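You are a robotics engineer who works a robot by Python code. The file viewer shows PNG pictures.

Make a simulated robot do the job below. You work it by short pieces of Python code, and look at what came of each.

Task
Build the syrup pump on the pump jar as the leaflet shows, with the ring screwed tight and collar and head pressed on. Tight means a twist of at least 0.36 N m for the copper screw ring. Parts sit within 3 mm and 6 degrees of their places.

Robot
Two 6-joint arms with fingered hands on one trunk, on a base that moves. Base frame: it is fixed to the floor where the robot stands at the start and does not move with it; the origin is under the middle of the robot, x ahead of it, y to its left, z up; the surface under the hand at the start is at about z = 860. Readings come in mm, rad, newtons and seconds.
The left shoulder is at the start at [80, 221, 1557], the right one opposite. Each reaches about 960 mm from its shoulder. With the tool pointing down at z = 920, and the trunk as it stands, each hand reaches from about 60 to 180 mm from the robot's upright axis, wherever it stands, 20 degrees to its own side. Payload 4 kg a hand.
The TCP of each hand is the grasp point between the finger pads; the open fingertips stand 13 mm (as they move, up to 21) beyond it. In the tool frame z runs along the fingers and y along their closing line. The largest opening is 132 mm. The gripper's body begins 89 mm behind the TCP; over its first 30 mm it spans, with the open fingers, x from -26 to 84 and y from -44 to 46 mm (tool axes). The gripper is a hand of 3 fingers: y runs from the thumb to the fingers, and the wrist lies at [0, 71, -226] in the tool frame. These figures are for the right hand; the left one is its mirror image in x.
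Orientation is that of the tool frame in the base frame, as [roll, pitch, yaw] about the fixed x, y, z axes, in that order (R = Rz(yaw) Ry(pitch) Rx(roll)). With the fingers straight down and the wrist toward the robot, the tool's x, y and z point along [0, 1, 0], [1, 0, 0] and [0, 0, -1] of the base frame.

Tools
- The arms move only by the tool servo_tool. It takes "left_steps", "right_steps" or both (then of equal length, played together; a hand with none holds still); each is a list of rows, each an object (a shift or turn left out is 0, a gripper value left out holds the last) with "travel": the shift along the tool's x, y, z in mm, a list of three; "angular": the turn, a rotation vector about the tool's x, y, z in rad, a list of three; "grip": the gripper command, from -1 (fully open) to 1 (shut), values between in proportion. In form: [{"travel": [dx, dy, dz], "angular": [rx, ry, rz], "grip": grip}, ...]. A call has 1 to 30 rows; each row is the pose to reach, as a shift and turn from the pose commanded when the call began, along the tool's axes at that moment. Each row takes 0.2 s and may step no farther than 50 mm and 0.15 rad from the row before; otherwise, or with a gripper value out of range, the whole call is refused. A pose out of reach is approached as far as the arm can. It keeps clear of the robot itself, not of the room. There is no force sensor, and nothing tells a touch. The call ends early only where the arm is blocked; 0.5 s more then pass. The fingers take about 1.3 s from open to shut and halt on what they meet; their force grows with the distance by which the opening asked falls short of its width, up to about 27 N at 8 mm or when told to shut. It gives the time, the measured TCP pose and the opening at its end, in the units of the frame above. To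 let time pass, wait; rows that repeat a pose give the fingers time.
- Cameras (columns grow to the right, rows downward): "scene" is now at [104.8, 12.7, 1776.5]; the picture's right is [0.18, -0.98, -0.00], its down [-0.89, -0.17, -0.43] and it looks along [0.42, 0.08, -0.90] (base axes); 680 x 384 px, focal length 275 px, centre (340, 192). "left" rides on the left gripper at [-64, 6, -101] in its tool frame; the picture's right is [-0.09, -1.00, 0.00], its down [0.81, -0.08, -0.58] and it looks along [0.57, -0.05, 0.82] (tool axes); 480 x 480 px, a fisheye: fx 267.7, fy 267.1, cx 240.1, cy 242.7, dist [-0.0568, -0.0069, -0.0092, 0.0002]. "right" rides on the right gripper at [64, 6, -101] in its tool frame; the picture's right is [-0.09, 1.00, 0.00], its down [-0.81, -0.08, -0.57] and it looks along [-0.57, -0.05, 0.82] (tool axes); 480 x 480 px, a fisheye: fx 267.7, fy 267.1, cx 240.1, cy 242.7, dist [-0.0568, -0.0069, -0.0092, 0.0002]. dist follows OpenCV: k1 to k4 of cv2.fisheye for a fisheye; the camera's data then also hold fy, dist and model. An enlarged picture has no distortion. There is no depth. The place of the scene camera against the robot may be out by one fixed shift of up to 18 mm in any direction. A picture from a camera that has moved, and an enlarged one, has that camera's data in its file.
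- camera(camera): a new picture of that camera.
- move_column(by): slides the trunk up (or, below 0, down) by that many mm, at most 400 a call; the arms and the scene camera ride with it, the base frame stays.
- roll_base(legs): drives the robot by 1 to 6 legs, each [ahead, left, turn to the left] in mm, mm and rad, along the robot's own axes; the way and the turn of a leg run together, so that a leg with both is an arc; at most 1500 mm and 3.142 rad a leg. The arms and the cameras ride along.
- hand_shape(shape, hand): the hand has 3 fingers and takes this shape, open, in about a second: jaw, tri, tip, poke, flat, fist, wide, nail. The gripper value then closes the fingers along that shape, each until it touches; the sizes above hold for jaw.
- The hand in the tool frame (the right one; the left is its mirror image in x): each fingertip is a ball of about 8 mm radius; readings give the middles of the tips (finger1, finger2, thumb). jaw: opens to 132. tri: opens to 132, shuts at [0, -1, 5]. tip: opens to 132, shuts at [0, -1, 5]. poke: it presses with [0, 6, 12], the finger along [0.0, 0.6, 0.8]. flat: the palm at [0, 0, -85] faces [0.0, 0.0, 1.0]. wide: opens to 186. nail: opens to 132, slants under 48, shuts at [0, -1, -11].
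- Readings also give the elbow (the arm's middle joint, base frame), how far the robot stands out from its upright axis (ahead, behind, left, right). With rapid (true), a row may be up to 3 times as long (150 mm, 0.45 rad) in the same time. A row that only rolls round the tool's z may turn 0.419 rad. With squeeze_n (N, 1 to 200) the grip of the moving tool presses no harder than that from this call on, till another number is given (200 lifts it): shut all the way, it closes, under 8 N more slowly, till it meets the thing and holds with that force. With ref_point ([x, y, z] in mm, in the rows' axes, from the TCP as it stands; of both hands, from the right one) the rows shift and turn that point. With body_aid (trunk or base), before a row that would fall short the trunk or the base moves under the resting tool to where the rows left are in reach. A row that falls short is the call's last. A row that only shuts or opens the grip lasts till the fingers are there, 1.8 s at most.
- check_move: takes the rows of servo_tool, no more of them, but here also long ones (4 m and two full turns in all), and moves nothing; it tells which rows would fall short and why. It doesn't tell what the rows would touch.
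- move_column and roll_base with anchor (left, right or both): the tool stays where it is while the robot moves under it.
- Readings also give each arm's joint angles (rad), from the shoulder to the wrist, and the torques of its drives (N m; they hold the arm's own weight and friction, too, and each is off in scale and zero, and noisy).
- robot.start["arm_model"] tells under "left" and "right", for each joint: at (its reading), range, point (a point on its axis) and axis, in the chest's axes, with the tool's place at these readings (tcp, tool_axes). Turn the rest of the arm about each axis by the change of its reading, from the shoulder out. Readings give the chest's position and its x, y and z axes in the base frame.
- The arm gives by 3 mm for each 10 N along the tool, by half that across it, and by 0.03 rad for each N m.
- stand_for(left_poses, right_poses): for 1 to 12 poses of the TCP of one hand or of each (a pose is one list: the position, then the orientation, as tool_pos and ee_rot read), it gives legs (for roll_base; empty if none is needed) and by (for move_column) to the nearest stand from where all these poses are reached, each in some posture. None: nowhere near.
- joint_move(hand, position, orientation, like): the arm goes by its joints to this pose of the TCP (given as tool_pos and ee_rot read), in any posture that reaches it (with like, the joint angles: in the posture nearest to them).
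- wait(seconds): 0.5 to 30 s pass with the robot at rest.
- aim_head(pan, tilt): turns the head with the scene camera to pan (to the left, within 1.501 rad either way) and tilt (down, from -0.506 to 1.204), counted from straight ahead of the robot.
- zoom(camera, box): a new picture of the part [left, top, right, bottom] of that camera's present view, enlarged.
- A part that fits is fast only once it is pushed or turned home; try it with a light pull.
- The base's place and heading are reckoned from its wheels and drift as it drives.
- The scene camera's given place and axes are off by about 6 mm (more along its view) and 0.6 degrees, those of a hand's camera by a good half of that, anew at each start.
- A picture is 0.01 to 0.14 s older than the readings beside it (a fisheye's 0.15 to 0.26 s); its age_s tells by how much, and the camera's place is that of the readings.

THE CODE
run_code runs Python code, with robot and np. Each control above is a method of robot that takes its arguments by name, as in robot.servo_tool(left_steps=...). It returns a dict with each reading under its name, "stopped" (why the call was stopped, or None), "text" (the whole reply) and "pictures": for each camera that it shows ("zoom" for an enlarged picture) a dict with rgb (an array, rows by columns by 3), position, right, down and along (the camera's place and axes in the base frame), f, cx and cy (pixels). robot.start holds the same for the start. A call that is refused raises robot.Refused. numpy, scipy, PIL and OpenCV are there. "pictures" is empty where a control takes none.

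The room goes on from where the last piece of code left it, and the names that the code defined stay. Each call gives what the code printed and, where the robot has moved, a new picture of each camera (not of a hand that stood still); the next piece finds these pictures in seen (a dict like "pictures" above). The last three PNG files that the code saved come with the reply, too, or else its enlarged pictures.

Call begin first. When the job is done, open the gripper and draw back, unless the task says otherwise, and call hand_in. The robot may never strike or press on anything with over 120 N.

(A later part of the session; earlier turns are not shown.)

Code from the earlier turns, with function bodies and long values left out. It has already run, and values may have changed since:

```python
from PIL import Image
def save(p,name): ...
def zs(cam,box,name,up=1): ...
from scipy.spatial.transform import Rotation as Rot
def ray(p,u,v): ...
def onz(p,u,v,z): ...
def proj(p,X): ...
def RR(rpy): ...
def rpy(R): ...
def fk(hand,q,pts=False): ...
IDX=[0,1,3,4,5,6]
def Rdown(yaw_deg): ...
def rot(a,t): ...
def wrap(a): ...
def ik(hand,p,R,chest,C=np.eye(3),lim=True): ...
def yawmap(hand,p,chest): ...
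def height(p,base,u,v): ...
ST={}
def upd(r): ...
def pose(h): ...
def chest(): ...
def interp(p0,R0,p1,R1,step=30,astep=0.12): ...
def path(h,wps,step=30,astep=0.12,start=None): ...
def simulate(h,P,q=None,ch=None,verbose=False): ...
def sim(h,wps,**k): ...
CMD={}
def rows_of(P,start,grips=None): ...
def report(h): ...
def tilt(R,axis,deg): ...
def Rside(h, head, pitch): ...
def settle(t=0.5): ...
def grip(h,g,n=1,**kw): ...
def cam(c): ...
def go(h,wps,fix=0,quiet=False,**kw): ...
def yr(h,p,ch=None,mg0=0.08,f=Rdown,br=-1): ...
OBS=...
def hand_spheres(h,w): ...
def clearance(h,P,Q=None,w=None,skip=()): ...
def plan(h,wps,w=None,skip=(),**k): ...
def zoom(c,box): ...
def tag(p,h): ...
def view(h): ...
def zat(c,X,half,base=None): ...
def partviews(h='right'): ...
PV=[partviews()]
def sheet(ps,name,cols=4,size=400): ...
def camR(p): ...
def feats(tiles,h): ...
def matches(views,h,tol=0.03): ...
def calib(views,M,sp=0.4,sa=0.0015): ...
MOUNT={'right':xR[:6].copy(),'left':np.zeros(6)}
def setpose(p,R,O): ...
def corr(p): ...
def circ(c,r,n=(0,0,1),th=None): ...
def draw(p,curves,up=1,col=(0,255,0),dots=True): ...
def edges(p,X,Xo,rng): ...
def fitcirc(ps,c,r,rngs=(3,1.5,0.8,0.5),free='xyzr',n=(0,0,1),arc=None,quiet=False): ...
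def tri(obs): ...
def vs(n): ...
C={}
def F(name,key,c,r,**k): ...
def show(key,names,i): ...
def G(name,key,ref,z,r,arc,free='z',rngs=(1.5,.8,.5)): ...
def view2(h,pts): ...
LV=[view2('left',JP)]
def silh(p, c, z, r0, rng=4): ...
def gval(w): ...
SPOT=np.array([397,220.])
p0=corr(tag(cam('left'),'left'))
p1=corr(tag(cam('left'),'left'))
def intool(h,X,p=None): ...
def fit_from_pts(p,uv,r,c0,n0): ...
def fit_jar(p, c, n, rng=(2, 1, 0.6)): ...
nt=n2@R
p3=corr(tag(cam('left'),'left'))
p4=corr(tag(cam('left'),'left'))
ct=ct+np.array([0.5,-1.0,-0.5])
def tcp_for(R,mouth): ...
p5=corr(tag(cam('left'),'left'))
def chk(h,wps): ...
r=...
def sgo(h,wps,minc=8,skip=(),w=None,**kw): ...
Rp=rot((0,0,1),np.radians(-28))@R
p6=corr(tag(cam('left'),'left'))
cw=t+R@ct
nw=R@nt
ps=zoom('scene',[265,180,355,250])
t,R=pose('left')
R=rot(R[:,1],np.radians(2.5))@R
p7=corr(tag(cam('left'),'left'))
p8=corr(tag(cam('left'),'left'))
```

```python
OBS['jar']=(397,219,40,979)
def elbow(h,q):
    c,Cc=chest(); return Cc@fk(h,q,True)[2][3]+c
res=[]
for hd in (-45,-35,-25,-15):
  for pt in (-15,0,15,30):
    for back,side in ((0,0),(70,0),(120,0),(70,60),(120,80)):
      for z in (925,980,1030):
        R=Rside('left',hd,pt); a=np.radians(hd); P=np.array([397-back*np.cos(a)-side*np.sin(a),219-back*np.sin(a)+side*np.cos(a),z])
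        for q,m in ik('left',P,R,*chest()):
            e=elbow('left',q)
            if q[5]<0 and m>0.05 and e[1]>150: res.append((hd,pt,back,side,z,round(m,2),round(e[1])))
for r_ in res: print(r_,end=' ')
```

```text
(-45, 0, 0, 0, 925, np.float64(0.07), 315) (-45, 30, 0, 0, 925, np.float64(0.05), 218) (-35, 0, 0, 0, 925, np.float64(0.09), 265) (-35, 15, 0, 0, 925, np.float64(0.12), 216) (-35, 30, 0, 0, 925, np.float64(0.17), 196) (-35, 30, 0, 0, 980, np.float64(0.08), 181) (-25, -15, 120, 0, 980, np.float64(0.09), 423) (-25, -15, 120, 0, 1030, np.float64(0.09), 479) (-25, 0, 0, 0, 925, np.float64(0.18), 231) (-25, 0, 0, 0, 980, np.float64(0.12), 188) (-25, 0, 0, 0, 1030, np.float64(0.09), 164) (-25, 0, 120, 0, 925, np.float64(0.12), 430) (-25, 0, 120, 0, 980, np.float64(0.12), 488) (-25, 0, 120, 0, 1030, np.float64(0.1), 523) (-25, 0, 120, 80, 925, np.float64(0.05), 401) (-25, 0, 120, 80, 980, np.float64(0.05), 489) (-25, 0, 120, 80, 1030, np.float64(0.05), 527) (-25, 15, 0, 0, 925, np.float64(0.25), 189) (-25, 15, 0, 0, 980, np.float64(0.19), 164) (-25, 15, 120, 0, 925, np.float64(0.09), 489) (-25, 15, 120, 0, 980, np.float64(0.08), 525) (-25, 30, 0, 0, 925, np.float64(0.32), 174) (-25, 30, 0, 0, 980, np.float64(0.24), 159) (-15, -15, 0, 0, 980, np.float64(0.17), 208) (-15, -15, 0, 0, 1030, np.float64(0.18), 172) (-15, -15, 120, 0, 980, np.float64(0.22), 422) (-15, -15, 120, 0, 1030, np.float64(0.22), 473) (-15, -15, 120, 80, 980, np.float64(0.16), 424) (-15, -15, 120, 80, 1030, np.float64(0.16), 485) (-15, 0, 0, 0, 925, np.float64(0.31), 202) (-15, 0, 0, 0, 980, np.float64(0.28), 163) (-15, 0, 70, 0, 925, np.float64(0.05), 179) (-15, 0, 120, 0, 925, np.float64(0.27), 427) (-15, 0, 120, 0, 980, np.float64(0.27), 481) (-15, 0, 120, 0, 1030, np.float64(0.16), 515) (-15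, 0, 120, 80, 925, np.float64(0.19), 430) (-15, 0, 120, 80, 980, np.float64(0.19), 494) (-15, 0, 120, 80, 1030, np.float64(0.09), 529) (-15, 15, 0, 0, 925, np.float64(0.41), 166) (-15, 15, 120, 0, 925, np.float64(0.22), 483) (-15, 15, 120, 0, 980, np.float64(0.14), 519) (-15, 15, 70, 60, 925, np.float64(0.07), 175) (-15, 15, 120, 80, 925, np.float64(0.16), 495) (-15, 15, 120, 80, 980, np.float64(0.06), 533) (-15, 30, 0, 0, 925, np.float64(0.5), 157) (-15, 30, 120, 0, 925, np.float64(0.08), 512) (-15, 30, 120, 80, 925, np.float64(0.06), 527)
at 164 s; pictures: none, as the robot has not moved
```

```python
for ch in [(4,0,1578),(-70,0,1578),(-70,0,1520),(-70,-40,1520),(-100,0,1500),(-100,0,1560)]:
    ch=np.array(ch,float); print('chest',ch)
    print('  R',[(p,yr('right',p,ch)) for p in [(574,-222,873),(571,-47,985),(571,-47,1090),(402,-265,880)]])
    print('  R',[(p,yr('right',p,ch)) for p in [(397,219,980),(397,219,1060),(397,219,1135)]])
    out=[]
    for hd in (-30,-20,-10,0):
      o=[]
      for back,z in ((0,920),(60,935),(60,1000),(100,1000),(100,1060)):
        R=Rside('left',hd,0); a=np.radians(hd); P=np.array([397-back*np.cos(a),219-back*np.sin(a),z])
        s=[(round(float(m),2),(fk('left',q,True)[2][3][:2]).round().tolist()) for q,m in ik('left',P,R,ch) if q[5]<0]
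        o.append(s[0] if s else None)
      print('  L',hd,o)
```

```text
chest [   4.    0. 1578.]
  R [((574, -222, 873), [[55, 170], [190, 305]]), ((571, -47, 985), [[80, 190], [210, 320]]), ((571, -47, 1090), [[105, 185], [215, 290]]), ((402, -265, 880), [[40, 165], [180, 300]])]
  R [((397, 219, 980), [[0, 15], [95, 225], [245, 355]]), ((397, 219, 1060), [[130, 220], [245, 335]]), ((397, 219, 1135), [[150, 220], [250, 320]])]
  L -30 [(0.13, [101.0, 248.0]), None, None, None, None]
  L -20 [(0.23, [72.0, 216.0]), (0.01, [61.0, 186.0]), None, (0.1, [132.0, 498.0]), (0.05, [139.0, 533.0])]
  L -10 [(0.38, [46.0, 190.0]), (0.11, [46.0, 146.0]), (0.04, [26.0, 97.0]), (0.23, [95.0, 489.0]), (0.11, [97.0, 524.0])]
  L 0 [(0.58, [18.0, 176.0]), (0.26, [28.0, 114.0]), (0.22, [6.0, 66.0]), (0.33, [46.0, 468.0]), (0.2, [41.0, 503.0])]
chest [ -70.    0. 1578.]
  R [((574, -222, 873), [[120, 170], [190, 240]]), ((571, -47, 985), [[90, 185], [210, 305]]), ((571, -47, 1090), [[90, 185], [210, 305]]), ((402, -265, 880), [[30, 165], [185, 315]])]
  R [((397, 219, 980), [[120, 215], [240, 335]]), ((397, 219, 1060), [[110, 215], [240, 345]]), ((397, 219, 1135), [[135, 215], [245, 325]])]
  L -30 [(0.27, [175.0, 294.0]), (0.1, [114.0, 263.0]), (0.01, [70.0, 214.0]), None, None]
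  L -20 [(0.38, [122.0, 252.0]), (0.21, [77.0, 221.0]), (0.17, [38.0, 178.0]), (0.02, [41.0, 163.0]), None]
  L -10 [(0.54, [87.0, 227.0]), (0.39, [44.0, 189.0]), (0.38, [4.0, 151.0]), (0.2, [12.0, 124.0]), (0.17, [-6.0, 96.0])]
  L 0 [(0.74, [59.0, 214.0]), (0.63, [8.0, 176.0]), (0.68, [-36.0, 147.0]), (0.48, [-32.0, 107.0]), (0.49, [-55.0, 83.0])]
chest [ -70.    0. 1520.]
  R [((574, -222, 873), [[80, 170], [190, 280]]), ((571, -47, 985), [[55, 185], [210, 340]]), ((571, -47, 1090), [[105, 185], [210, 290]]), ((402, -265, 880), [[60, 165], [185, 290]])]
  R [((397, 219, 980), [[0, 15], [85, 215], [240, 355]]), ((397, 219, 1060), [[130, 215], [240, 325]]), ((397, 219, 1135), [[145, 215], [245, 310]])]
  L -30 [(0.2, [98.0, 237.0]), (0.01, [74.0, 217.0]), None, None, None]
  L -20 [(0.36, [65.0, 213.0]), (0.17, [41.0, 182.0]), (0.14, [16.0, 154.0]), None, None]
  L -10 [(0.57, [34.0, 196.0]), (0.38, [8.0, 155.0]), (0.37, [-19.0, 129.0]), (0.17, [-6.0, 97.0]), (0.16, [-19.0, 77.0])]
  L 0 [(0.82, [6.0, 192.0]), (0.67, [-32.0, 150.0]), (0.59, [-63.0, 130.0]), (0.49, [-54.0, 83.0]), (0.44, [-72.0, 65.0])]
chest [ -70.  -40. 1520.]
  R [((574, -222, 873), [[85, 175], [195, 280]]), ((571, -47, 985), [[75, 190], [215, 330]]), ((571, -47, 1090), [[105, 185], [215, 295]]), ((402, -265, 880), [[65, 170], [190, 295]])]
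  R [((397, 219, 980), [[120, 220], [245, 340]]), ((397, 219, 1060), [[120, 215], [245, 340]]), ((397, 219, 1135), [[140, 215], [245, 320]])]
  L -30 [(0.12, [117.0, 258.0]), None, None, None, None]
  L -20 [(0.26, [84.0, 228.0]), (0.08, [63.0, 201.0]), (0.04, [41.0, 171.0]), None, None]
  L -10 [(0.45, [55.0, 203.0]), (0.26, [33.0, 165.0]), (0.24, [11.0, 136.0]), (0.06, [23.0, 114.0]), (0.04, [13.0, 93.0])]
  L 0 [(0.67, [26.0, 188.0]), (0.49, [0.0, 142.0]), (0.5, [-26.0, 115.0]), (0.29, [-9.0, 78.0]), (0.28, [-22.0, 58.0])]
chest [-100.    0. 1500.]
  R [((574, -222, 873), [[95, 170], [190, 265]]), ((571, -47, 985), [[75, 185], [210, 315]]), ((571, -47, 1090), [[100, 180], [210, 290]]), ((402, -265, 880), [[60, 165], [185, 285]])]
  R [((397, 219, 980), [[95, 215], [240, 355]]), ((397, 219, 1060), [[125, 210], [240, 325]]), ((397, 219, 1135), [[145, 210], [240, 310]])]
  L -30 [(0.23, [106.0, 240.0]), (0.06, [78.0, 222.0]), (0.03, [55.0, 199.0]), None, None]
  L -20 [(0.42, [72.0, 218.0]), (0.24, [42.0, 189.0]), (0.22, [19.0, 168.0]), (0.07, [19.0, 148.0]), (0.06, [8.0, 134.0])]
  L -10 [(0.63, [41.0, 203.0]), (0.47, [6.0, 166.0]), (0.47, [-20.0, 147.0]), (0.31, [-19.0, 115.0]), (0.3, [-32.0, 101.0])]
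  L 0 [(0.87, [14.0, 199.0]), (0.72, [-33.0, 165.0]), (0.63, [-62.0, 151.0]), (0.55, [-71.0, 114.0]), (0.48, [-89.0, 101.0])]
chest [-100.    0. 1560.]
  R [((574, -222, 873), [[135, 170], [190, 225]]), ((571, -47, 985), [[105, 185], [205, 290]]), ((571, -47, 1090), [[85, 185], [210, 310]]), ((402, -265, 880), [[35, 165], [185, 315]])]
  R [((397, 219, 980), [[125, 215], [235, 325]]), ((397, 219, 1060), [[85, 85], [105, 215], [240, 350]]), ((397, 219, 1135), [[130, 210], [240, 320]])]
  L -30 [(0.28, [171.0, 283.0]), (0.12, [117.0, 260.0]), (0.06, [76.0, 220.0]), None, None]
  L -20 [(0.42, [124.0, 250.0]), (0.27, [77.0, 221.0]), (0.24, [40.0, 187.0]), (0.1, [37.0, 170.0]), (0.07, [19.0, 148.0])]
  L -10 [(0.6, [90.0, 228.0]), (0.47, [42.0, 194.0]), (0.47, [3.0, 164.0]), (0.32, [1.0, 137.0]), (0.31, [-19.0, 115.0])]
  L 0 [(0.81, [63.0, 216.0]), (0.73, [7.0, 185.0]), (0.71, [-35.0, 164.0]), (0.64, [-47.0, 132.0]), (0.55, [-71.0, 114.0])]
at 164 s; pictures: none, as the robot has not moved
```

```python
grip('left',-1)
t,R=pose('left')
sgo('left',[(t-25*R[:,2],R)],skip=('jar',),step=10)
t,R=pose('left')
print(clearance('left',[(t+np.array([-d,0,0]),R) for d in range(0,90,5)]))
r=upd(robot.roll_base(legs=[[-80,0,0]])); settle(); print(r['text'])
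CMD.clear()
```

```text
left: pos [387.8 223.4 945.5] rpy [178.25  39.88 157.05] w 131.7 q [ 0.54 -0.37  1.76  0.89 -1.67  0.34] err [ 0.65 -0.64  0.42] [0. 0. 0.]
{'jar': 15, 'funnel1': 42, 'funnel2': 54}
t: 168.3
left_tool_pos: [310.7, 224.1, 944.6]
left_ee_rot: [3.113, 0.693, 2.74]
left_gripper_width: 131.7
left_shape: jaw
left_fingertips: [[-12.1, 73.5, 4.3], [11.4, 74.5, 4.7], [-0.2, -75.3, 3.5]]
left_joint angles: [0.541, -0.372, 0.0, 1.763, 0.887, -1.665, 0.337]
left_joint torques: [-0.11, -0.39, -0.16, 7.66, 0.85, -0.09, -0.13]
left_elbow: [-84.2, 171.7, 1219.8]
right_tool_pos: [361.4, -150.9, 1038.7]
right_ee_rot: [-2.911, -0.267, -2.306]
right_gripper_width: 131.7
right_shape: jaw
right_fingertips: [[12.3, 73.9, 6.2], [-12.2, 73.4, 4.8], [0.4, -75.0, 4.3]]
right_joint angles: [-0.557, -0.063, 0.0, 1.833, -0.951, -1.616, -2.108]
right_joint torques: [0.74, 6.28, 0.15, 6.36, -0.36, -0.29, 0.19]
right_elbow: [11.0, -211.7, 1203.3]
trunk travel left (down, up): [-834.0, 6.0]
robot x, y, heading: [-81.2, 2.4, 0.004]
stands out: [512.0, 290.0, 404.0, 319.0]
chest position: [-74.8, 0.9, 1581.5]
chest axes: [[1.0, 0.0001, -0.0031], [-0.0001, 1.0, -0.0005], [0.0031, 0.0005, 1.0]]
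head pan, tilt: [0.298, 1.126]
at 169 s; pictures: scene, right, left
```

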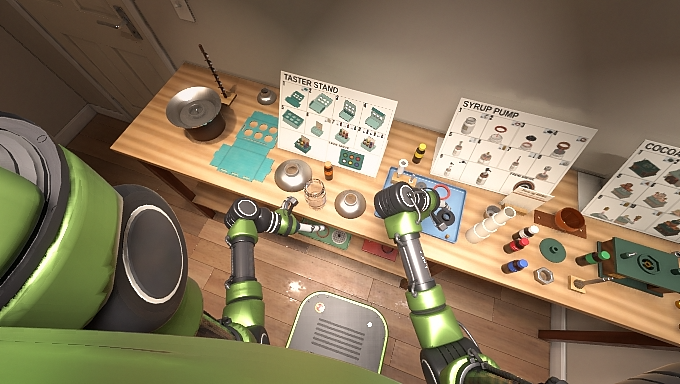

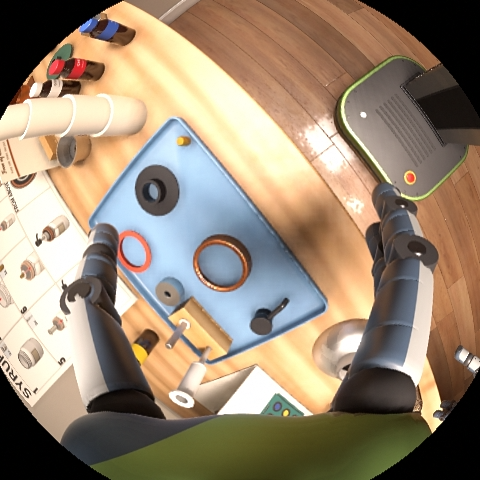

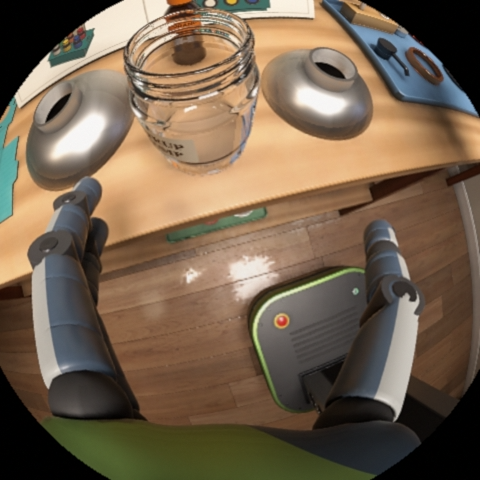

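```python
JX=np.array([397,219.])
def watch(back,z,hd=-14,pt=0):
    a=np.radians(hd); return (np.array([JX[0]-back*np.cos(a),JX[1]-back*np.sin(a),z]),Rside('left',hd,pt))
sgo('left',[((330,232,975),Rside('left',-18,25)),watch(60,985)],minc=10,step=15,astep=0.07)
sgo('right',[((440,-170,1050),Rdown(125))])
upd(robot.move_column(by=-40)); settle(); CMD.clear(); print(ST['chest position']); report('left'); report('right')
NOM={'right':(np.array([64,6,-101.]),),'left':(np.array([-64,6,-101.]),)}
sgo('right',[((500,-200,960),Rdown(120))])
EX=[]
base=CMD['right']
for d in [(0,0,0),(1,0,0),(2,0,0),(2,1,0),(2,2,0),(2,2,-1),(2,2,-2),(1,2,-2),(0,0,0),(10,0,0),(0,0,0),(0,0,20),(0,0,0)]:
    go('right',[(base[0]+d,base[1])],sync=False,quiet=True)
    b=tag(cam('right'),'right'); p=zat('right',C['gasket_o'][:3],48,b); pc=corr(p)
    x=fitcirc([pc],C['gasket_o'][:3],32.82,free='xyz',rngs=(4,2,1,.5),quiet=True)
    EX.append((np.array(d),pose('right')[0]-base[0],p['position'],x[:3],Rot.from_matrix(camR(p)).as_rotvec(),np.array(ST['right_joint angles'])))
for d,m,cp,x,rv,q in EX: print(d,'reading-cmd',m-d,'campos-cmd',cp-EX[0][2]-d,'gasket',x,'true cam-cmd',(cp-x)-(EX[0][2]-EX[0][3])-d,(rv-EX[0][4])*1000)
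sheet([draw(pc,[circ(x[:3],x[3])])],'a.png',cols=1,size=480)
```

```text
left: pos [339.5 235.7 984. ] rpy [114.36  89.84 100.38] w 131.7 q [ 0.79 -0.28  1.25  1.48 -1.7  -0.61] err [ 0.72  2.18 -1.  ] [0.16 0.03 0.02]
right: pos [ 440.3 -168.3 1049.8] rpy [-179.91   -0.11 -144.9 ] w 131.7 q [-0.27  0.1   1.77 -0.65 -1.59 -2.02] err [ 0.3  1.7 -0.2] [-0.14  0.04  0.1 ]
[-77.2, 0.9, 1544.7]
left: pos [338.6 234.6 944.7] rpy [114.36  89.84 100.38] w 131.7 q [ 0.79 -0.28  1.24  1.48 -1.7  -0.62]
right: pos [ 440.8 -169.4 1011.2] rpy [ 179.97   -0.11 -144.9 ] w 131.7 q [-0.27  0.1   1.77 -0.65 -1.58 -2.02]
right: pos [ 501.6 -200.1  960.8] rpy [-179.91    0.23 -150.06] w 131.7 q [-0.17  0.24  1.44 -0.65 -1.43 -1.91] err [ 1.6 -0.1  0.8] [ 0.04 -0.24 -0.06]
[0 0 0] reading-cmd [1.3 0.  0.9] campos-cmd [0. 0. 0.] gasket [ 574.44 -220.35  871.12] true cam-cmd [0. 0. 0.] [0. 0. 0.]
[1 0 0] reading-cmd [ 0.4 -0.6 -0.2] campos-cmd [-0.7 -1.5 -1. ] gasket [ 574.19 -221.23  870.8 ] true cam-cmd [-0.45 -0.62 -0.69] [-1.02  0.73 -3.43]
[2 0 0] reading-cmd [-1.6  0.7 -0.1] campos-cmd [-1.   0.2 -1.6] gasket [ 573.96 -220.64  869.62] true cam-cmd [-0.52  0.49 -0.1 ] [ 1.78  0.17 -2.65]
[2 1 0] reading-cmd [-0.5 -0.3  0.3] campos-cmd [-0.5  0.8 -0.4] gasket [ 574.86 -219.99  871.62] true cam-cmd [-0.91  0.44 -0.9 ] [ 3.1  -1.1  -2.39]
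[2 2 0] reading-cmd [-0.4 -1.3  0.4] campos-cmd [-0.4 -0.2 -0.4] gasket [ 575.01 -220.03  871.42] true cam-cmd [-0.97 -0.52 -0.7 ] [ 3.05 -1.22 -2.23]
[ 2  2 -1] reading-cmd [ 0.1 -0.6 -1.1] campos-cmd [-2.3 -0.8 -1.6] gasket [ 573.04 -221.03  870.54] true cam-cmd [-0.9  -0.12 -1.02] [ 2.21 -1.16 -3.17]
[ 2  2 -2] reading-cmd [-0.3 -0.1 -0.3] campos-cmd [-1.5  0.9 -1.6] gasket [ 573.08 -219.52  870.18] true cam-cmd [-0.14  0.06 -0.66] [ 2.06  0.81 -0.95]
[ 1  2 -2] reading-cmd [0.4 0.2 0. ] campos-cmd [-0.8 -0.5 -1.9] gasket [ 573.75 -220.96  869.77] true cam-cmd [-0.11  0.11 -0.55] [ 1.84 -0.63 -3.28]
[0 0 0] reading-cmd [ 0.7  0.2 -0.9] campos-cmd [-0.8 -0.4 -2.8] gasket [ 574.27 -220.96  869.6 ] true cam-cmd [-0.63  0.2  -1.29] [ 3.36 -0.71 -1.73]
[10  0  0] reading-cmd [ 0.   0.5 -1.9] campos-cmd [-1.6 -1.1 -1.1] gasket [ 573.07 -221.21  870.82] true cam-cmd [-0.23 -0.24 -0.8 ] [ 2.41 -0.39 -1.59]
[0 0 0] reading-cmd [ 0.9 -1.5 -1.3] campos-cmd [-1.1 -1.8 -1.9] gasket [ 573.33 -220.87  870.87] true cam-cmd [ 0.01 -1.28 -1.66] [ 0.07  1.19 -1.25]
[ 0  0 20] reading-cmd [ 0.9  1.  -0.9] campos-cmd [-1.1  0.2 -2.3] gasket [ 573.86 -220.19  869.74] true cam-cmd [-0.52  0.03 -0.93] [ 1.37 -0.82 -2.16]
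[0 0 0] reading-cmd [0.6 0.3 0. ] campos-cmd [-0.5  0.7 -2. ] gasket [ 574.38 -220.76  869.85] true cam-cmd [-0.43  1.11 -0.74] [ 3.31 -0.4  -4.39]
Traceback (most recent call last):
  File "code39", line 17, in <module>
    sheet([draw(pc,[circ(x[:3],x[3])])],'a.png',cols=1,size=480)
                               ~^^^
IndexError: index 3 is out of bounds for axis 0 with size 3
at 193 s; pictures: scene, right, left, 452_zoom.png, 456_zoom.png, 460_zoom.png
```

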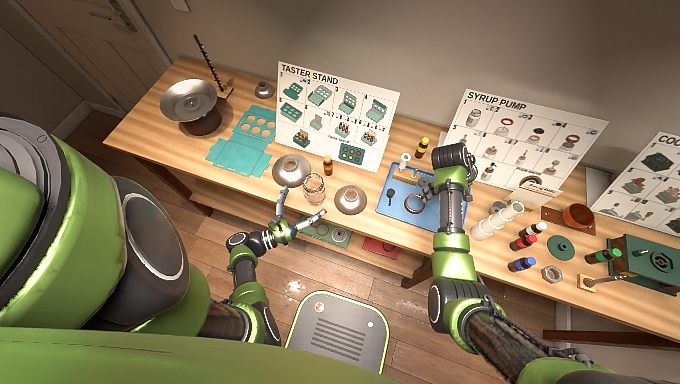

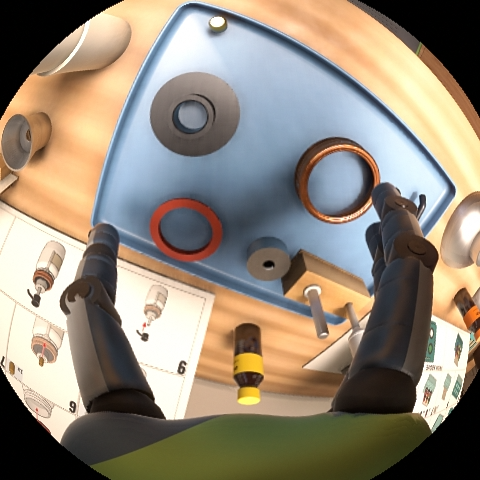

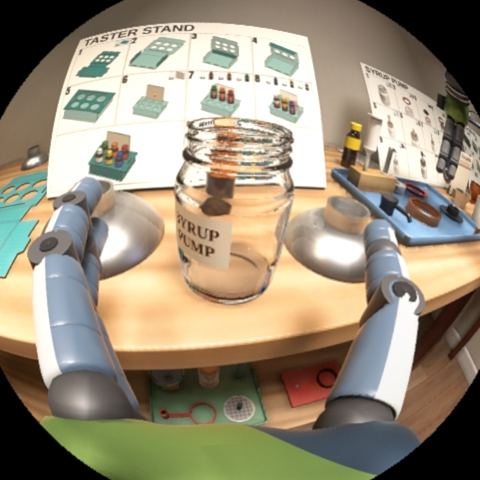

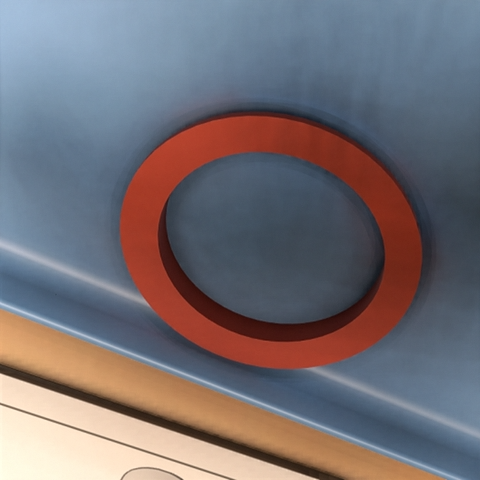

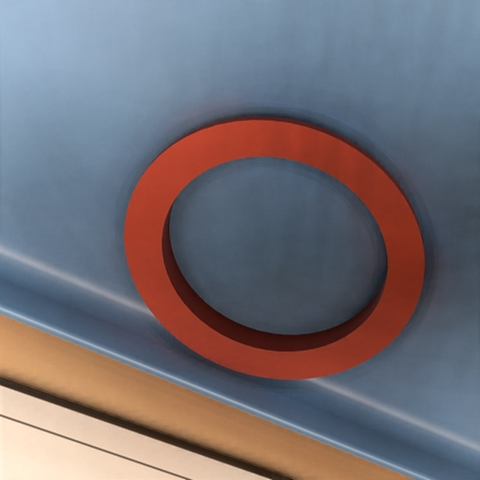

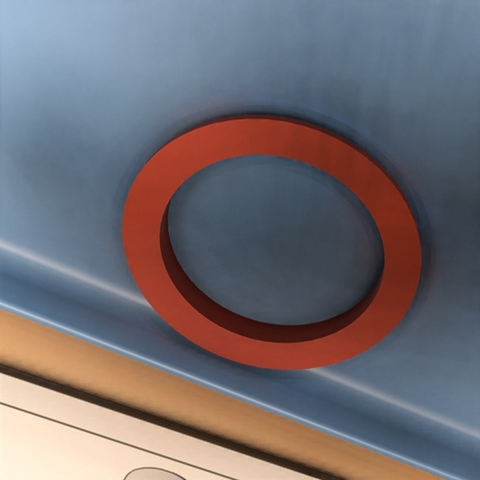

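```python
SAMP={'right':[],'left':[]}
def addsamp(h,p):
    t,R=p['tool']; s=np.r_[(p['position']-t)@R,Rot.from_matrix(R.T@camR(p)).as_rotvec()]
    if not any(np.abs(s-o).max()<1e-9 for o in SAMP[h][-3:]): SAMP[h].append(s)
for v in PV: addsamp('right',v['full'])
for v in LV: addsamp('left',v['full'])
for p in [p0,p1,p3,p4,p5,p6,p7,p8]:
    x=MOUNT['left']; R=camR(p)@Rot.from_rotvec(x[3:]/1000).as_matrix().T; addsamp('left',setpose(p,R,p['position']-R@x[:3]))
Rb=base[1]
for d,m,cp,x,rv,q in EX: SAMP['right'].append(np.r_[(cp-(base[0]+m))@Rb,Rot.from_matrix(Rb.T@Rot.from_rotvec(rv).as_matrix()).as_rotvec()])
for h in SAMP: print(h,len(SAMP[h]),np.mean(SAMP[h],0)*[1,1,1,1000,1000,1000],np.std(SAMP[h],0)*[1,1,1,1000,1000,1000])
CAMT={}
def setcamt():
    for h in SAMP:
        m=np.mean(SAMP[h],0); R=Rot.from_rotvec(m[3:]).as_matrix(); x=MOUNT[h]
        CAMT[h]=(m[:3]+R@x[:3],R@Rot.from_rotvec(x[3:]/1000).as_matrix())
setcamt(); print(CAMT)
def cur(h): return CMD[h] if h in CMD else pose(h)
def at(p,T):
    t,R=T; tc,Rc=CAMT[p['hand']]; q=setpose(p,R@Rc,t+R@tc); q['T']=T; return q
def tl(p): return at(p,(np.zeros(3),np.eye(3)))
def shot(h):
    p=tag(cam(h),h); addsamp(h,p); return at(p,cur(h))
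def zshot(h,X,half,b=None):
    b=shot(h) if b is None else b
    return at(zat(h,X,half,b),cur(h))
def grip(h,g,n=1,**kw): return upd(robot.servo_tool(**{h+'_steps':[{'grip':float(g)}]*n},**kw))
def onplane(p,u,v,X0,n):
    d=ray(p,u,v); o=p['position']; return o+d*((np.array(X0)-o)@n)/(d@n)
grip('right',gval(70)); settle(); print(ST['right_gripper_width'],ST['right_fingertips'])
b=shot('right'); bt=tl(b)
zf=at(zoom('right',[290,160,450,320]),(np.zeros(3),np.eye(3))) if False else tl(tag(zoom('right',[290,160,450,320]),'right'))
zt=tl(tag(zoom('right',[50,180,210,340]),'right'))
def ball(p,c,r):
    return circ(c,r,np.array(c)-p['position']+1e-6)
tips=[(12,42.5,5.3),(-12,42.5,5.3),(0,-43.5,4)]
def grid(xp,ys,zs): return np.array([(xp,y,z) for y in ys for z in zs])
sheet([draw(zt,[ball(zt,tips[2],8),grid(0,range(-80,-29,10),range(-60,21,10))]),draw(zf,[ball(zf,tips[0],8),grid(12,range(30,81,10),range(-60,21,10)),ball(zf,tips[1],8)])],'a.png',cols=2,size=800)
pw=zshot('right',(580,-215,868),70); sheet([draw(pw,[circ(C['gasket_o'][:3]+[0,1.3,.4],32.8),np.array([(x,y,863) for x in range(590,621,5) for y in range(-280,-160,10)])])],'b.png',cols=1,size=900)
```

```text
right 20 [  64.42    4.75 -101.77 -465.08 -510.02 1605.51] [1.   0.59 0.92 1.55 1.29 1.08]
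left 15 [  -63.87     6.06   -99.99  -463.19   507.45 -1605.51] [1.03 0.85 0.83 1.55 1.22 1.51]
{'right': (array([  66.94,    4.57, -104.94]), array([[-0.09, -0.82, -0.57],
       [ 1.  , -0.07, -0.05],
       [ 0.01, -0.57,  0.82]])), 'left': (array([-62.35,   3.95, -99.43]), array([[-0.09,  0.81,  0.58],
       [-1.  , -0.07, -0.06],
       [-0.  , -0.58,  0.82]]))}
68.9 [[12.6, 43.5, 5.0], [-12.3, 43.1, 5.2], [0.4, -44.2, 4.2]]
at 196 s; pictures: scene, right, a.png, b.png
```

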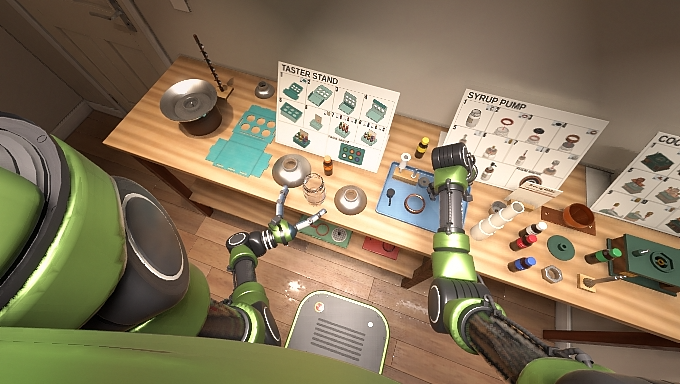

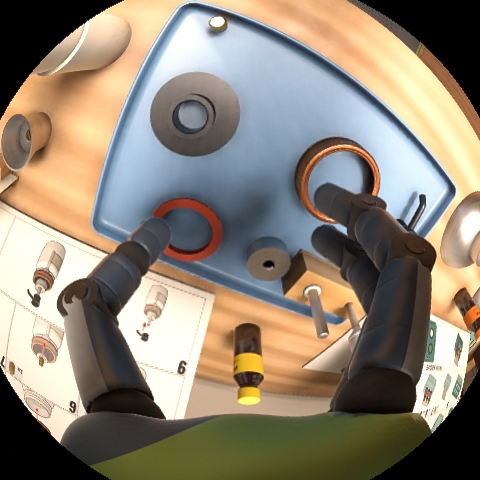

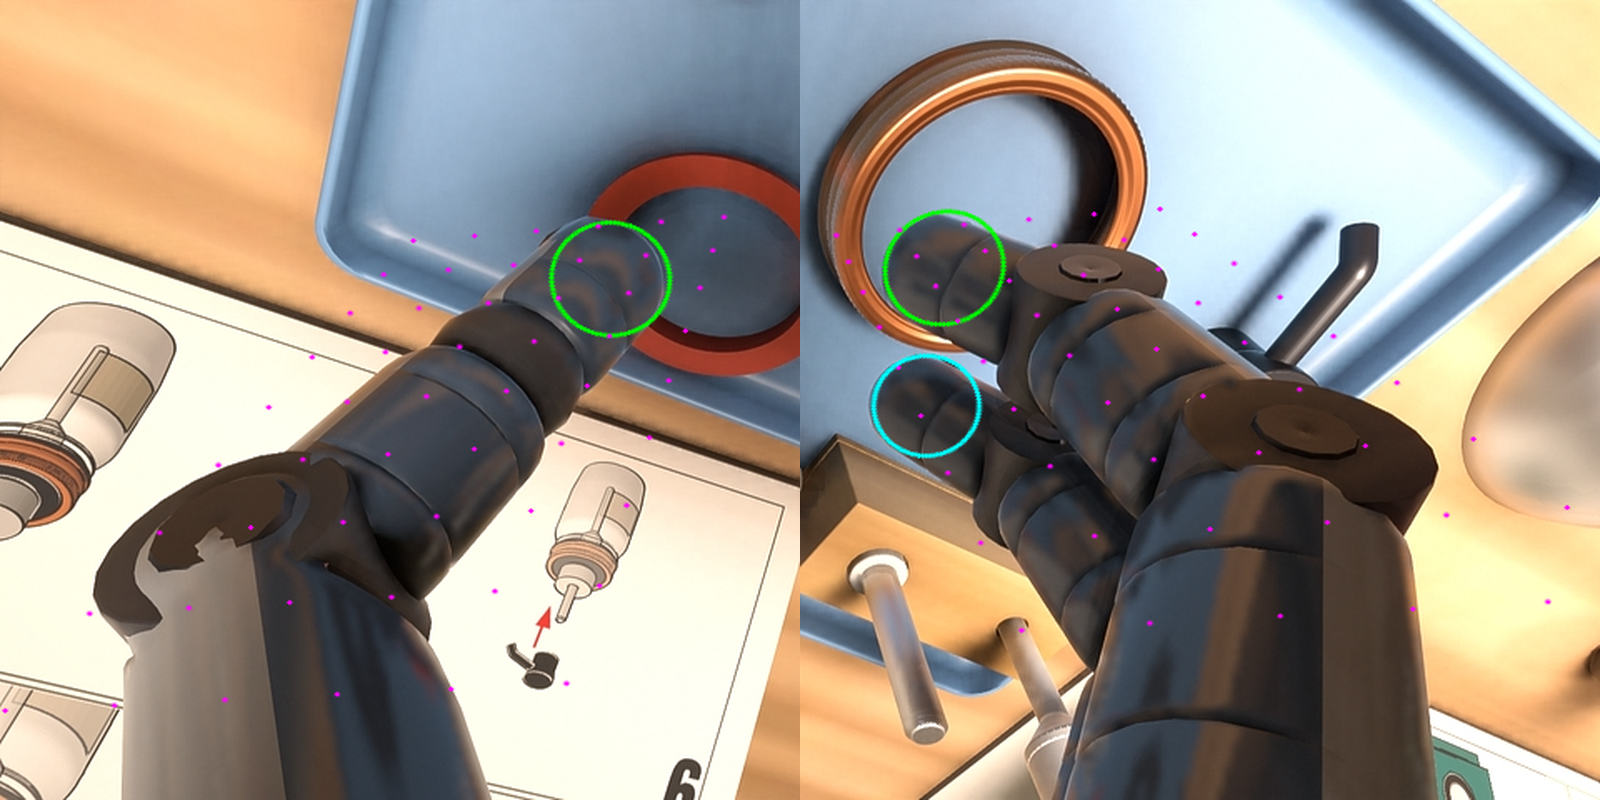

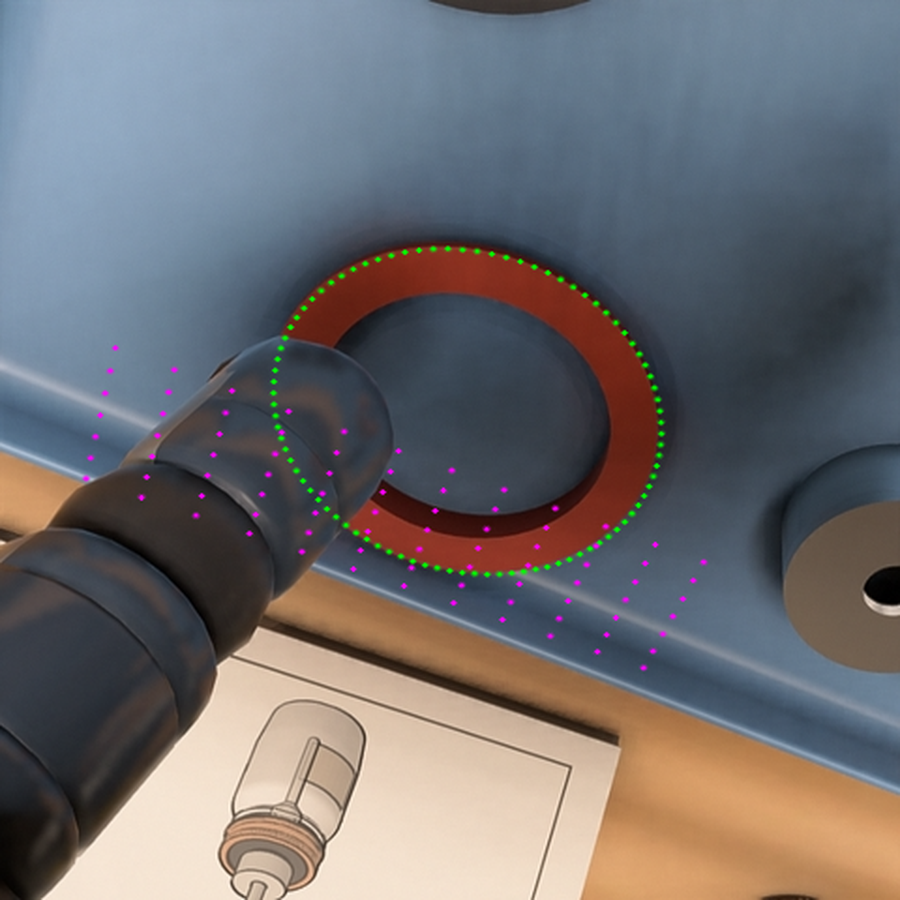

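```python
for n,(u,v,x) in {'DIP':(174,161,22),'PIP':(303,258,23)}.items(): print(n,onplane(zf,u,v,(x,0,0),np.array([1.,0,0])))
print('thumb',onplane(zt,306,216,(0,0,0),np.array([1.,0,0])),onplane(zt,132,312,(11,0,0),np.array([1.,0,0])))
def hand_spheres(h,w):
    s=1 if h=='right' else -1; L=[]
    def seg(a,b,r1,r2,n):
        for t in np.linspace(0,1,n): L.append([*(np.array(a)*(1-t)+np.array(b)*t),r1*(1-t)+r2*t])
    yt=w/2+8; yd=np.interp(w,[0,70,132],[28,58,74]); zd=np.interp(w,[0,70,132],[-5,-10,-16]); yp=np.interp(w,[0,70,132],[50,66,70])
    for x,sg in ((12,1),(-12,1),(0,-1)):
        seg((x,sg*yt,5),(x,sg*yd,zd),8.2,9.5,4); seg((x,sg*yd,zd),(x,sg*yp,-36),9.5,11.5,4); seg((x,sg*yp,-36),(x,sg*35,-89),11.5,13,4)
    for y in (-22,22): L.append([0,y,-112,28])
    L.append([s*66,6,-108,22]); L.append([s*35,6,-115,22])
    seg((0,10,-150),(0,71,-226),42,58,4)
    return np.array(L)
OFF=np.array([0,1.3,0.4])
OBS.update({'collar':(568.6,-141.5,19.7,880.5),'ring':(474.3,-125.6,36.6,881),'lid':(475.3,-250.3,33.7,870.4),'lidboss':(475.3,-250.3,16.1,884.6),'head':(485.9,-33.4,14.5,888.4),'brass':(402,-263.7,6,883.7),'block1':(568,-100,23,893),'block2':(571,-48,23,893)})
def plan(h,wps,w=None,skip=(),**k):
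    P=path(h,wps,10,0.08,cur(h)); s=simulate(h,P,**k)
    if len(s['Q'])<len(P): return dict(ok=False,at=s['at'])
    return dict(ok=bool(s['ok']),margin=float(s['margin']),jump=float(s['jump']),q=s['q'][IDX],clear=clearance(h,P,s['Q'],w,skip))
def mv(h,wps,minc=3,skip=(),**kw):
    kw.setdefault('sync',False); return sgo(h,wps,minc=minc,skip=skip,**kw)
def meas(h,c,r,half=None,free='xyz',rngs=(3,1.5,.8,.5),arc=None,n=(0,0,1),name=None,b=None):
    p=zshot(h,c,half or r*1.45+3,b); x=fitcirc([p],c,r,free=free,rngs=rngs,arc=arc,n=n); return x,p
grip('right',gval(3))
G0=C['gasket_o'][:3]+OFF
Rd=Rdown(160)
mv('right',[((G0[0],G0[1],930),Rd),((G0[0],G0[1],900),Rd)])
x,p=meas('right',G0,32.82); print(ST['right_fingertips'])
sheet([draw(p,[circ(x[:3],x[3])])],'a.png',cols=1,size=720)
```

```text
DIP [ 22.    51.25 -17.6 ]
PIP [ 23.    53.9  -50.54]
thumb [  0.   -51.87 -13.69] [ 11.   -61.28 -49.55]
right: pos [ 575.4 -219.8  900.2] rpy [ 179.97    0.   -110.07] w 2.7 q [-0.05  0.38  1.06 -0.35 -0.81 -2.58] err [1.37 0.81 0.2 ] [ 0.01  0.03 -0.07]
circle [ 572.31 -219.08  871.06   32.82] tilt [0. 0.] med 0.03 68
[[12.2, 8.8, 5.8], [-12.0, 9.1, 5.0], [-0.2, -10.0, 3.8]]
at 201 s; pictures: scene, right, a.png
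```

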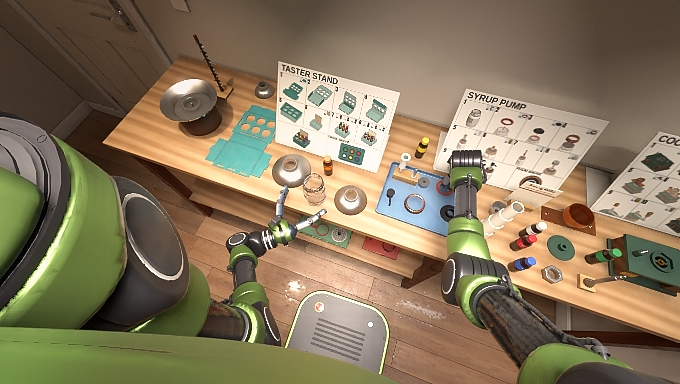

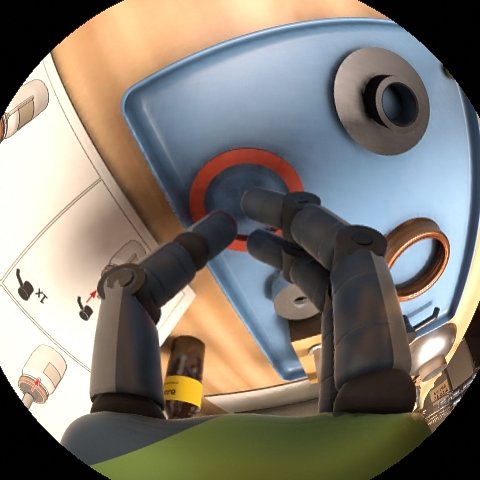

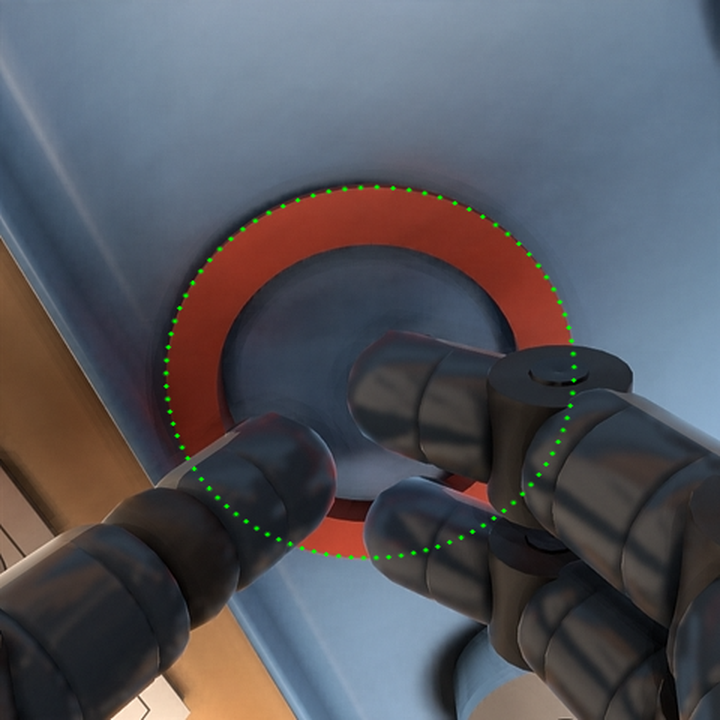

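```python
def hand_spheres(h,w):
    s=1 if h=='right' else -1; L=[]
    def seg(a,b,r1,r2,n):
        for t in np.linspace(0,1,n): L.append([*(np.array(a)*(1-t)+np.array(b)*t),r1*(1-t)+r2*t])
    yt=w/2+8; yd=np.interp(w,[0,70,132],[26,52,72]); zd=np.interp(w,[0,70,132],[-10,-16,-18]); yp=np.interp(w,[0,70,132],[42,58,66])
    for x,sg in ((12,1),(-12,1),(0,-1)):
        seg((x,sg*yt,5),(x,sg*yd,zd),8.2,9.5,4); seg((x,sg*yd,zd),(x,sg*yp,-48),9.5,11.5,4); seg((x,sg*yp,-48),(x,sg*35,-95),11.5,13,4)
    for y in (-22,22): L.append([0,y,-116,28])
    L.append([s*66,6,-108,22]); L.append([s*35,6,-115,22])
    seg((0,10,-150),(0,71,-226),42,58,4)
    return np.array(L)
def tq(h): return np.array(ST[h+'_joint torques'])[IDX]
g=x[:3].copy(); floor=g[2]-7
zt_=floor+1.5+13.3
print(tq('right'))
mv('right',[((g[0]+0.5,g[1],885),Rd),((g[0]+0.5,g[1],zt_),Rd)],step=5); print(tq('right'))
u=Rd[:,1]
mv('right',[(np.array([g[0],g[1],zt_])+u*28,Rd)],step=3); print(tq('right'))
mv('right',[(np.array([g[0],g[1],zt_])+u*25.5,Rd),(np.array([g[0],g[1],905])+u*25.5,Rd)],step=6)
grip('right',gval(76))
x,p=meas('right',g+u*25.5,32.82)
sheet([draw(p,[circ(x[:3],x[3])])],'a.png',cols=1,size=720)
```

```text
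[ 0.2  14.35  6.45  0.12  0.04  0.3 ]
right: pos [ 574.1 -219.6  879.6] rpy [ 179.97    0.   -110.18] w 2.7 q [-0.05  0.39  0.98 -0.38 -0.74 -2.54] err [ 1.29 -0.52  0.74] [ 0.01  0.03 -0.18]
[ 0.8  15.14  6.59  0.02  0.08  0.27]
right: pos [ 546.3 -210.   878.4] rpy [ 179.97    0.   -110.07] w 2.9 q [-0.07  0.3   1.11 -0.38 -0.79 -2.53] err [ 0.31 -0.5  -0.46] [ 0.01  0.03 -0.07]
[-0.26 11.94  5.12  0.43 -0.16  0.36]
right: pos [ 549.6 -211.8  906.1] rpy [ 179.97    0.   -110.18] w 2.5 q [-0.07  0.29  1.21 -0.35 -0.87 -2.58] err [ 1.26 -1.44  1.1 ] [ 0.01  0.03 -0.18]
circle [ 549.19 -209.09  871.24   32.82] tilt [0. 0.] med 0.02 102
at 210 s; pictures: scene, right, a.png
```

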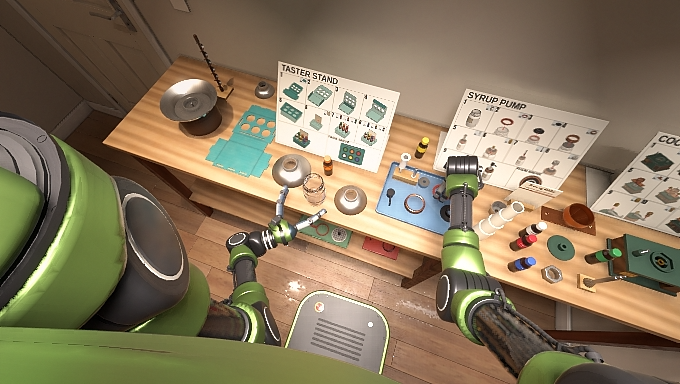

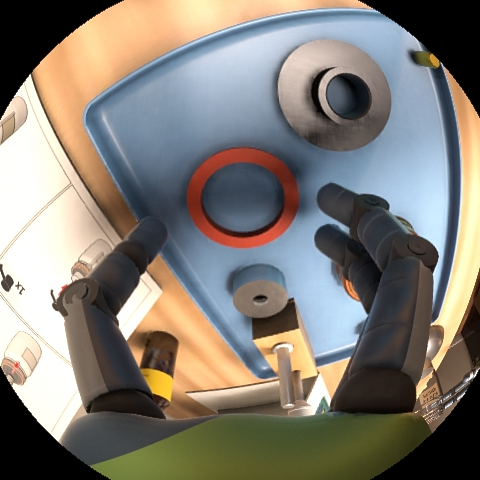

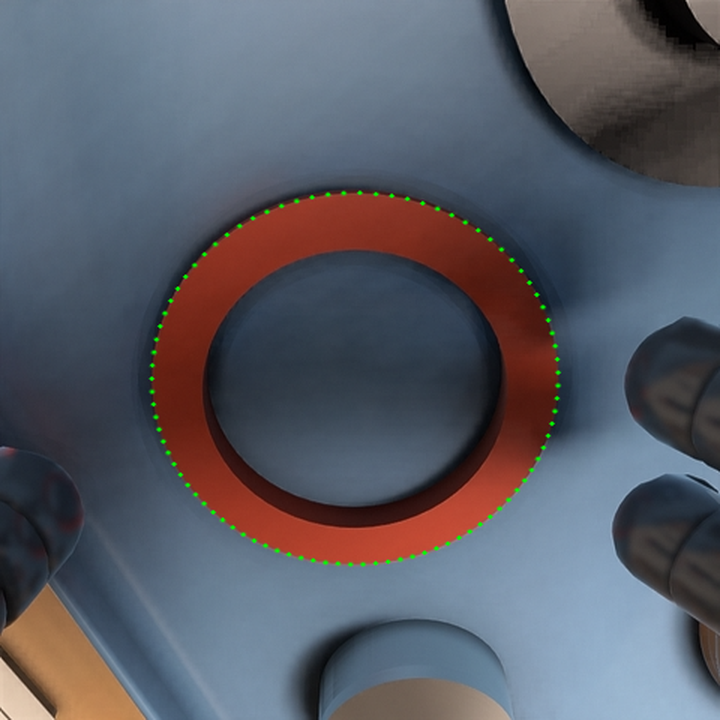

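```python
g=x[:3].copy(); Rd=Rdown(150); Rd=Rd@rot((1,0,0),np.radians(-0.7))
print('tip heights',[(Rd@np.array(t))[2] for t in [(12,41,5.2),(0,-42,4.1)]])
P=np.array([g[0],g[1],0])-0.4*Rd[:,1]
mv('right',[(P+[0,0,895],Rd),(P+[0,0,884],Rd)],step=5); print(tq('right'))
for z in (881,879,878,877.2):
    mv('right',[(P+[0,0,z],Rd)],skip=('table',),step=3); print(tq('right'))
x,p=meas('right',g,32.82); print('in tool',intool('right',x[:3],cur('right')))
sheet([draw(p,[circ(x[:3],x[3])])],'a.png',cols=1,size=720)
```

```text
tip heights [np.float64(-4.698714887989216), np.float64(-4.612808050688234)]
right: pos [ 548.8 -210.7  884.6] rpy [ 179.28    0.06 -120.38] w 75.9 q [-0.09  0.33  1.08 -0.49 -0.89 -2.31] err [-0.74 -1.41  0.6 ] [ 0.06 -0.01 -0.38]
[ 0.68 13.98  6.62 -0.04  0.02  0.29]
right: pos [ 550.3 -209.5  880.3] rpy [ 179.34   -0.11 -120.15] w 75.9 q [-0.09  0.34  1.06 -0.5  -0.88 -2.3 ] err [ 0.76 -0.21 -0.7 ] [-0.12  0.03 -0.15]
[ 0.16 14.44  6.08  0.05 -0.05  0.24]
right: pos [ 551.2 -210.4  878. ] rpy [ 179.45   -0.11 -120.15] w 76.0 q [-0.09  0.34  1.06 -0.5  -0.87 -2.3 ] err [ 1.66 -1.11 -1.  ] [-0.17 -0.07 -0.15]
[ 0.77 13.41  6.16 -0.06 -0.06  0.24]
right: pos [ 551.8 -208.4  877.6] rpy [ 179.62    0.   -120.26] w 76.1 q [-0.09  0.34  1.05 -0.5  -0.87 -2.29] err [ 2.26  0.89 -0.4 ] [-0.16 -0.28 -0.26]
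[-0.15 12.23  5.52  0.12 -0.04  0.32]
right: pos [ 552.  -208.5  877.5] rpy [ 179.68    0.   -120.26] w 76.2 q [-0.09  0.34  1.05 -0.51 -0.87 -2.29] err [2.46 0.79 0.3 ] [-0.19 -0.33 -0.26]
[ 0.68 12.77  5.34  0.29 -0.22  0.28]
circle [ 548.54 -209.82  870.2    32.82] tilt [0. 0.] med 0.03 102
in tool [0.96 0.51 7.  ]
at 216 s; pictures: scene, right, a.png
```

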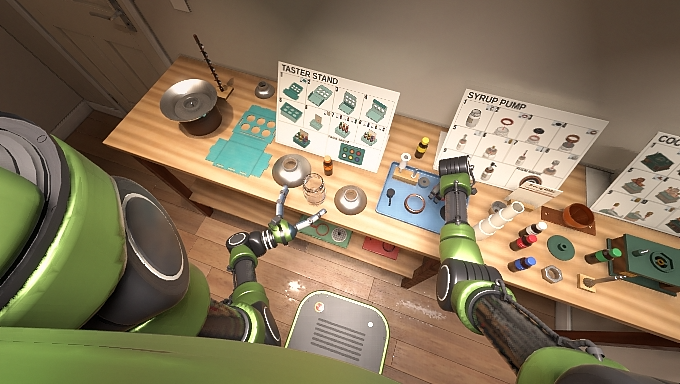

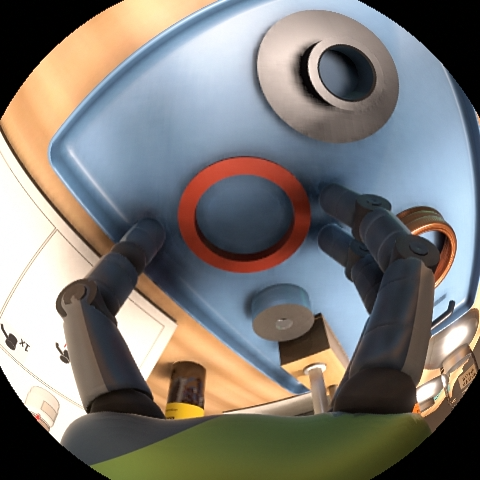

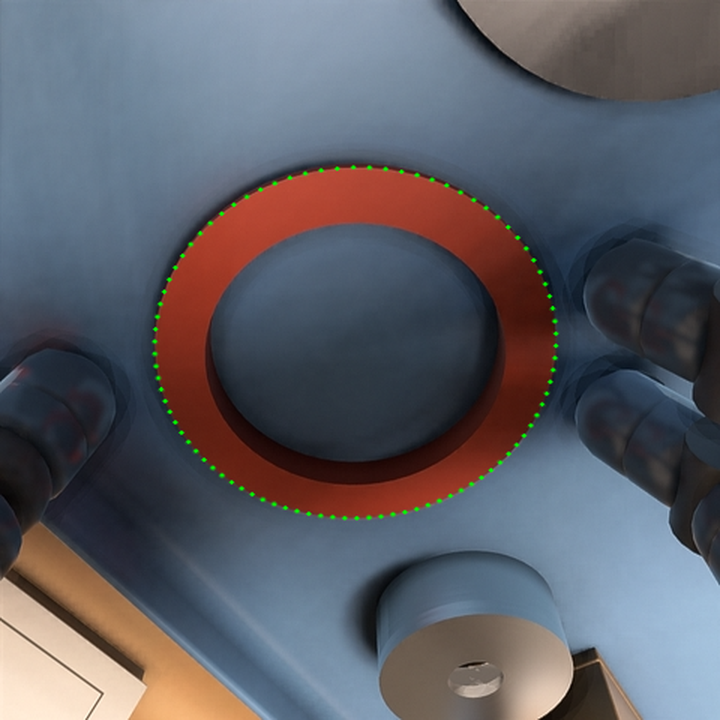

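```python
mv('right',[(P+[0,0,878.0],Rd)],skip=('table',),step=3)
grip('right',gval(68),squeeze_n=7); grip('right',1); settle(); print(ST['right_gripper_width'],ST['right_fingertips'])
x0,p0=meas('right',g,32.82,free='xyzab'); print('in tool',intool('right',x0[:3],cur('right')))
mv('right',[(P+[0,0,890.0],Rd)],skip=('table',),step=3); print(ST['right_gripper_width'],ST['right_fingertips'])
x1,p1=meas('right',x0[:3]+[0,0,12],32.82,free='xyzab'); print('in tool',intool('right',x1[:3],cur('right')))
sheet([draw(p0,[circ(x0[:3],x0[3],(x0[4],x0[5],1))]),draw(p1,[circ(x1[:3],x1[3],(x1[4],x1[5],1))])],'a.png',cols=2,size=720)
```

```text
right: pos [ 549.2 -208.2  878.1] rpy [ 179.51    0.06 -120.21] w 75.7 q [-0.09  0.34  1.06 -0.51 -0.87 -2.29] err [-0.34  1.09  0.1 ] [-0.05 -0.21 -0.21]
57.5 [[12.2, 35.1, 4.5], [-11.2, 35.7, 4.9], [0.6, -39.8, 4.5]]
circle [ 550.59 -210.25  870.73   32.82] tilt [-0.01 -0.16] med 0.02 88
in tool [ 0.31 -1.48  7.25]
right: pos [ 550.8 -211.1  889.6] rpy [ 179.28    0.06 -120.15] w 13.7 q [-0.09  0.33  1.11 -0.48 -0.91 -2.32] err [ 1.26 -1.81 -0.4 ] [ 0.06 -0.01 -0.15]
13.7 [[11.9, 14.8, 4.9], [-12.1, 13.3, 5.0], [0.2, -16.3, 3.8]]
circle [ 550.46 -211.34  880.61   32.82] tilt [  2.67 -14.15] med 0.08 44
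in tool [ 1.31 -1.94  9.36]
at 222 s; pictures: scene, right, a.png
```

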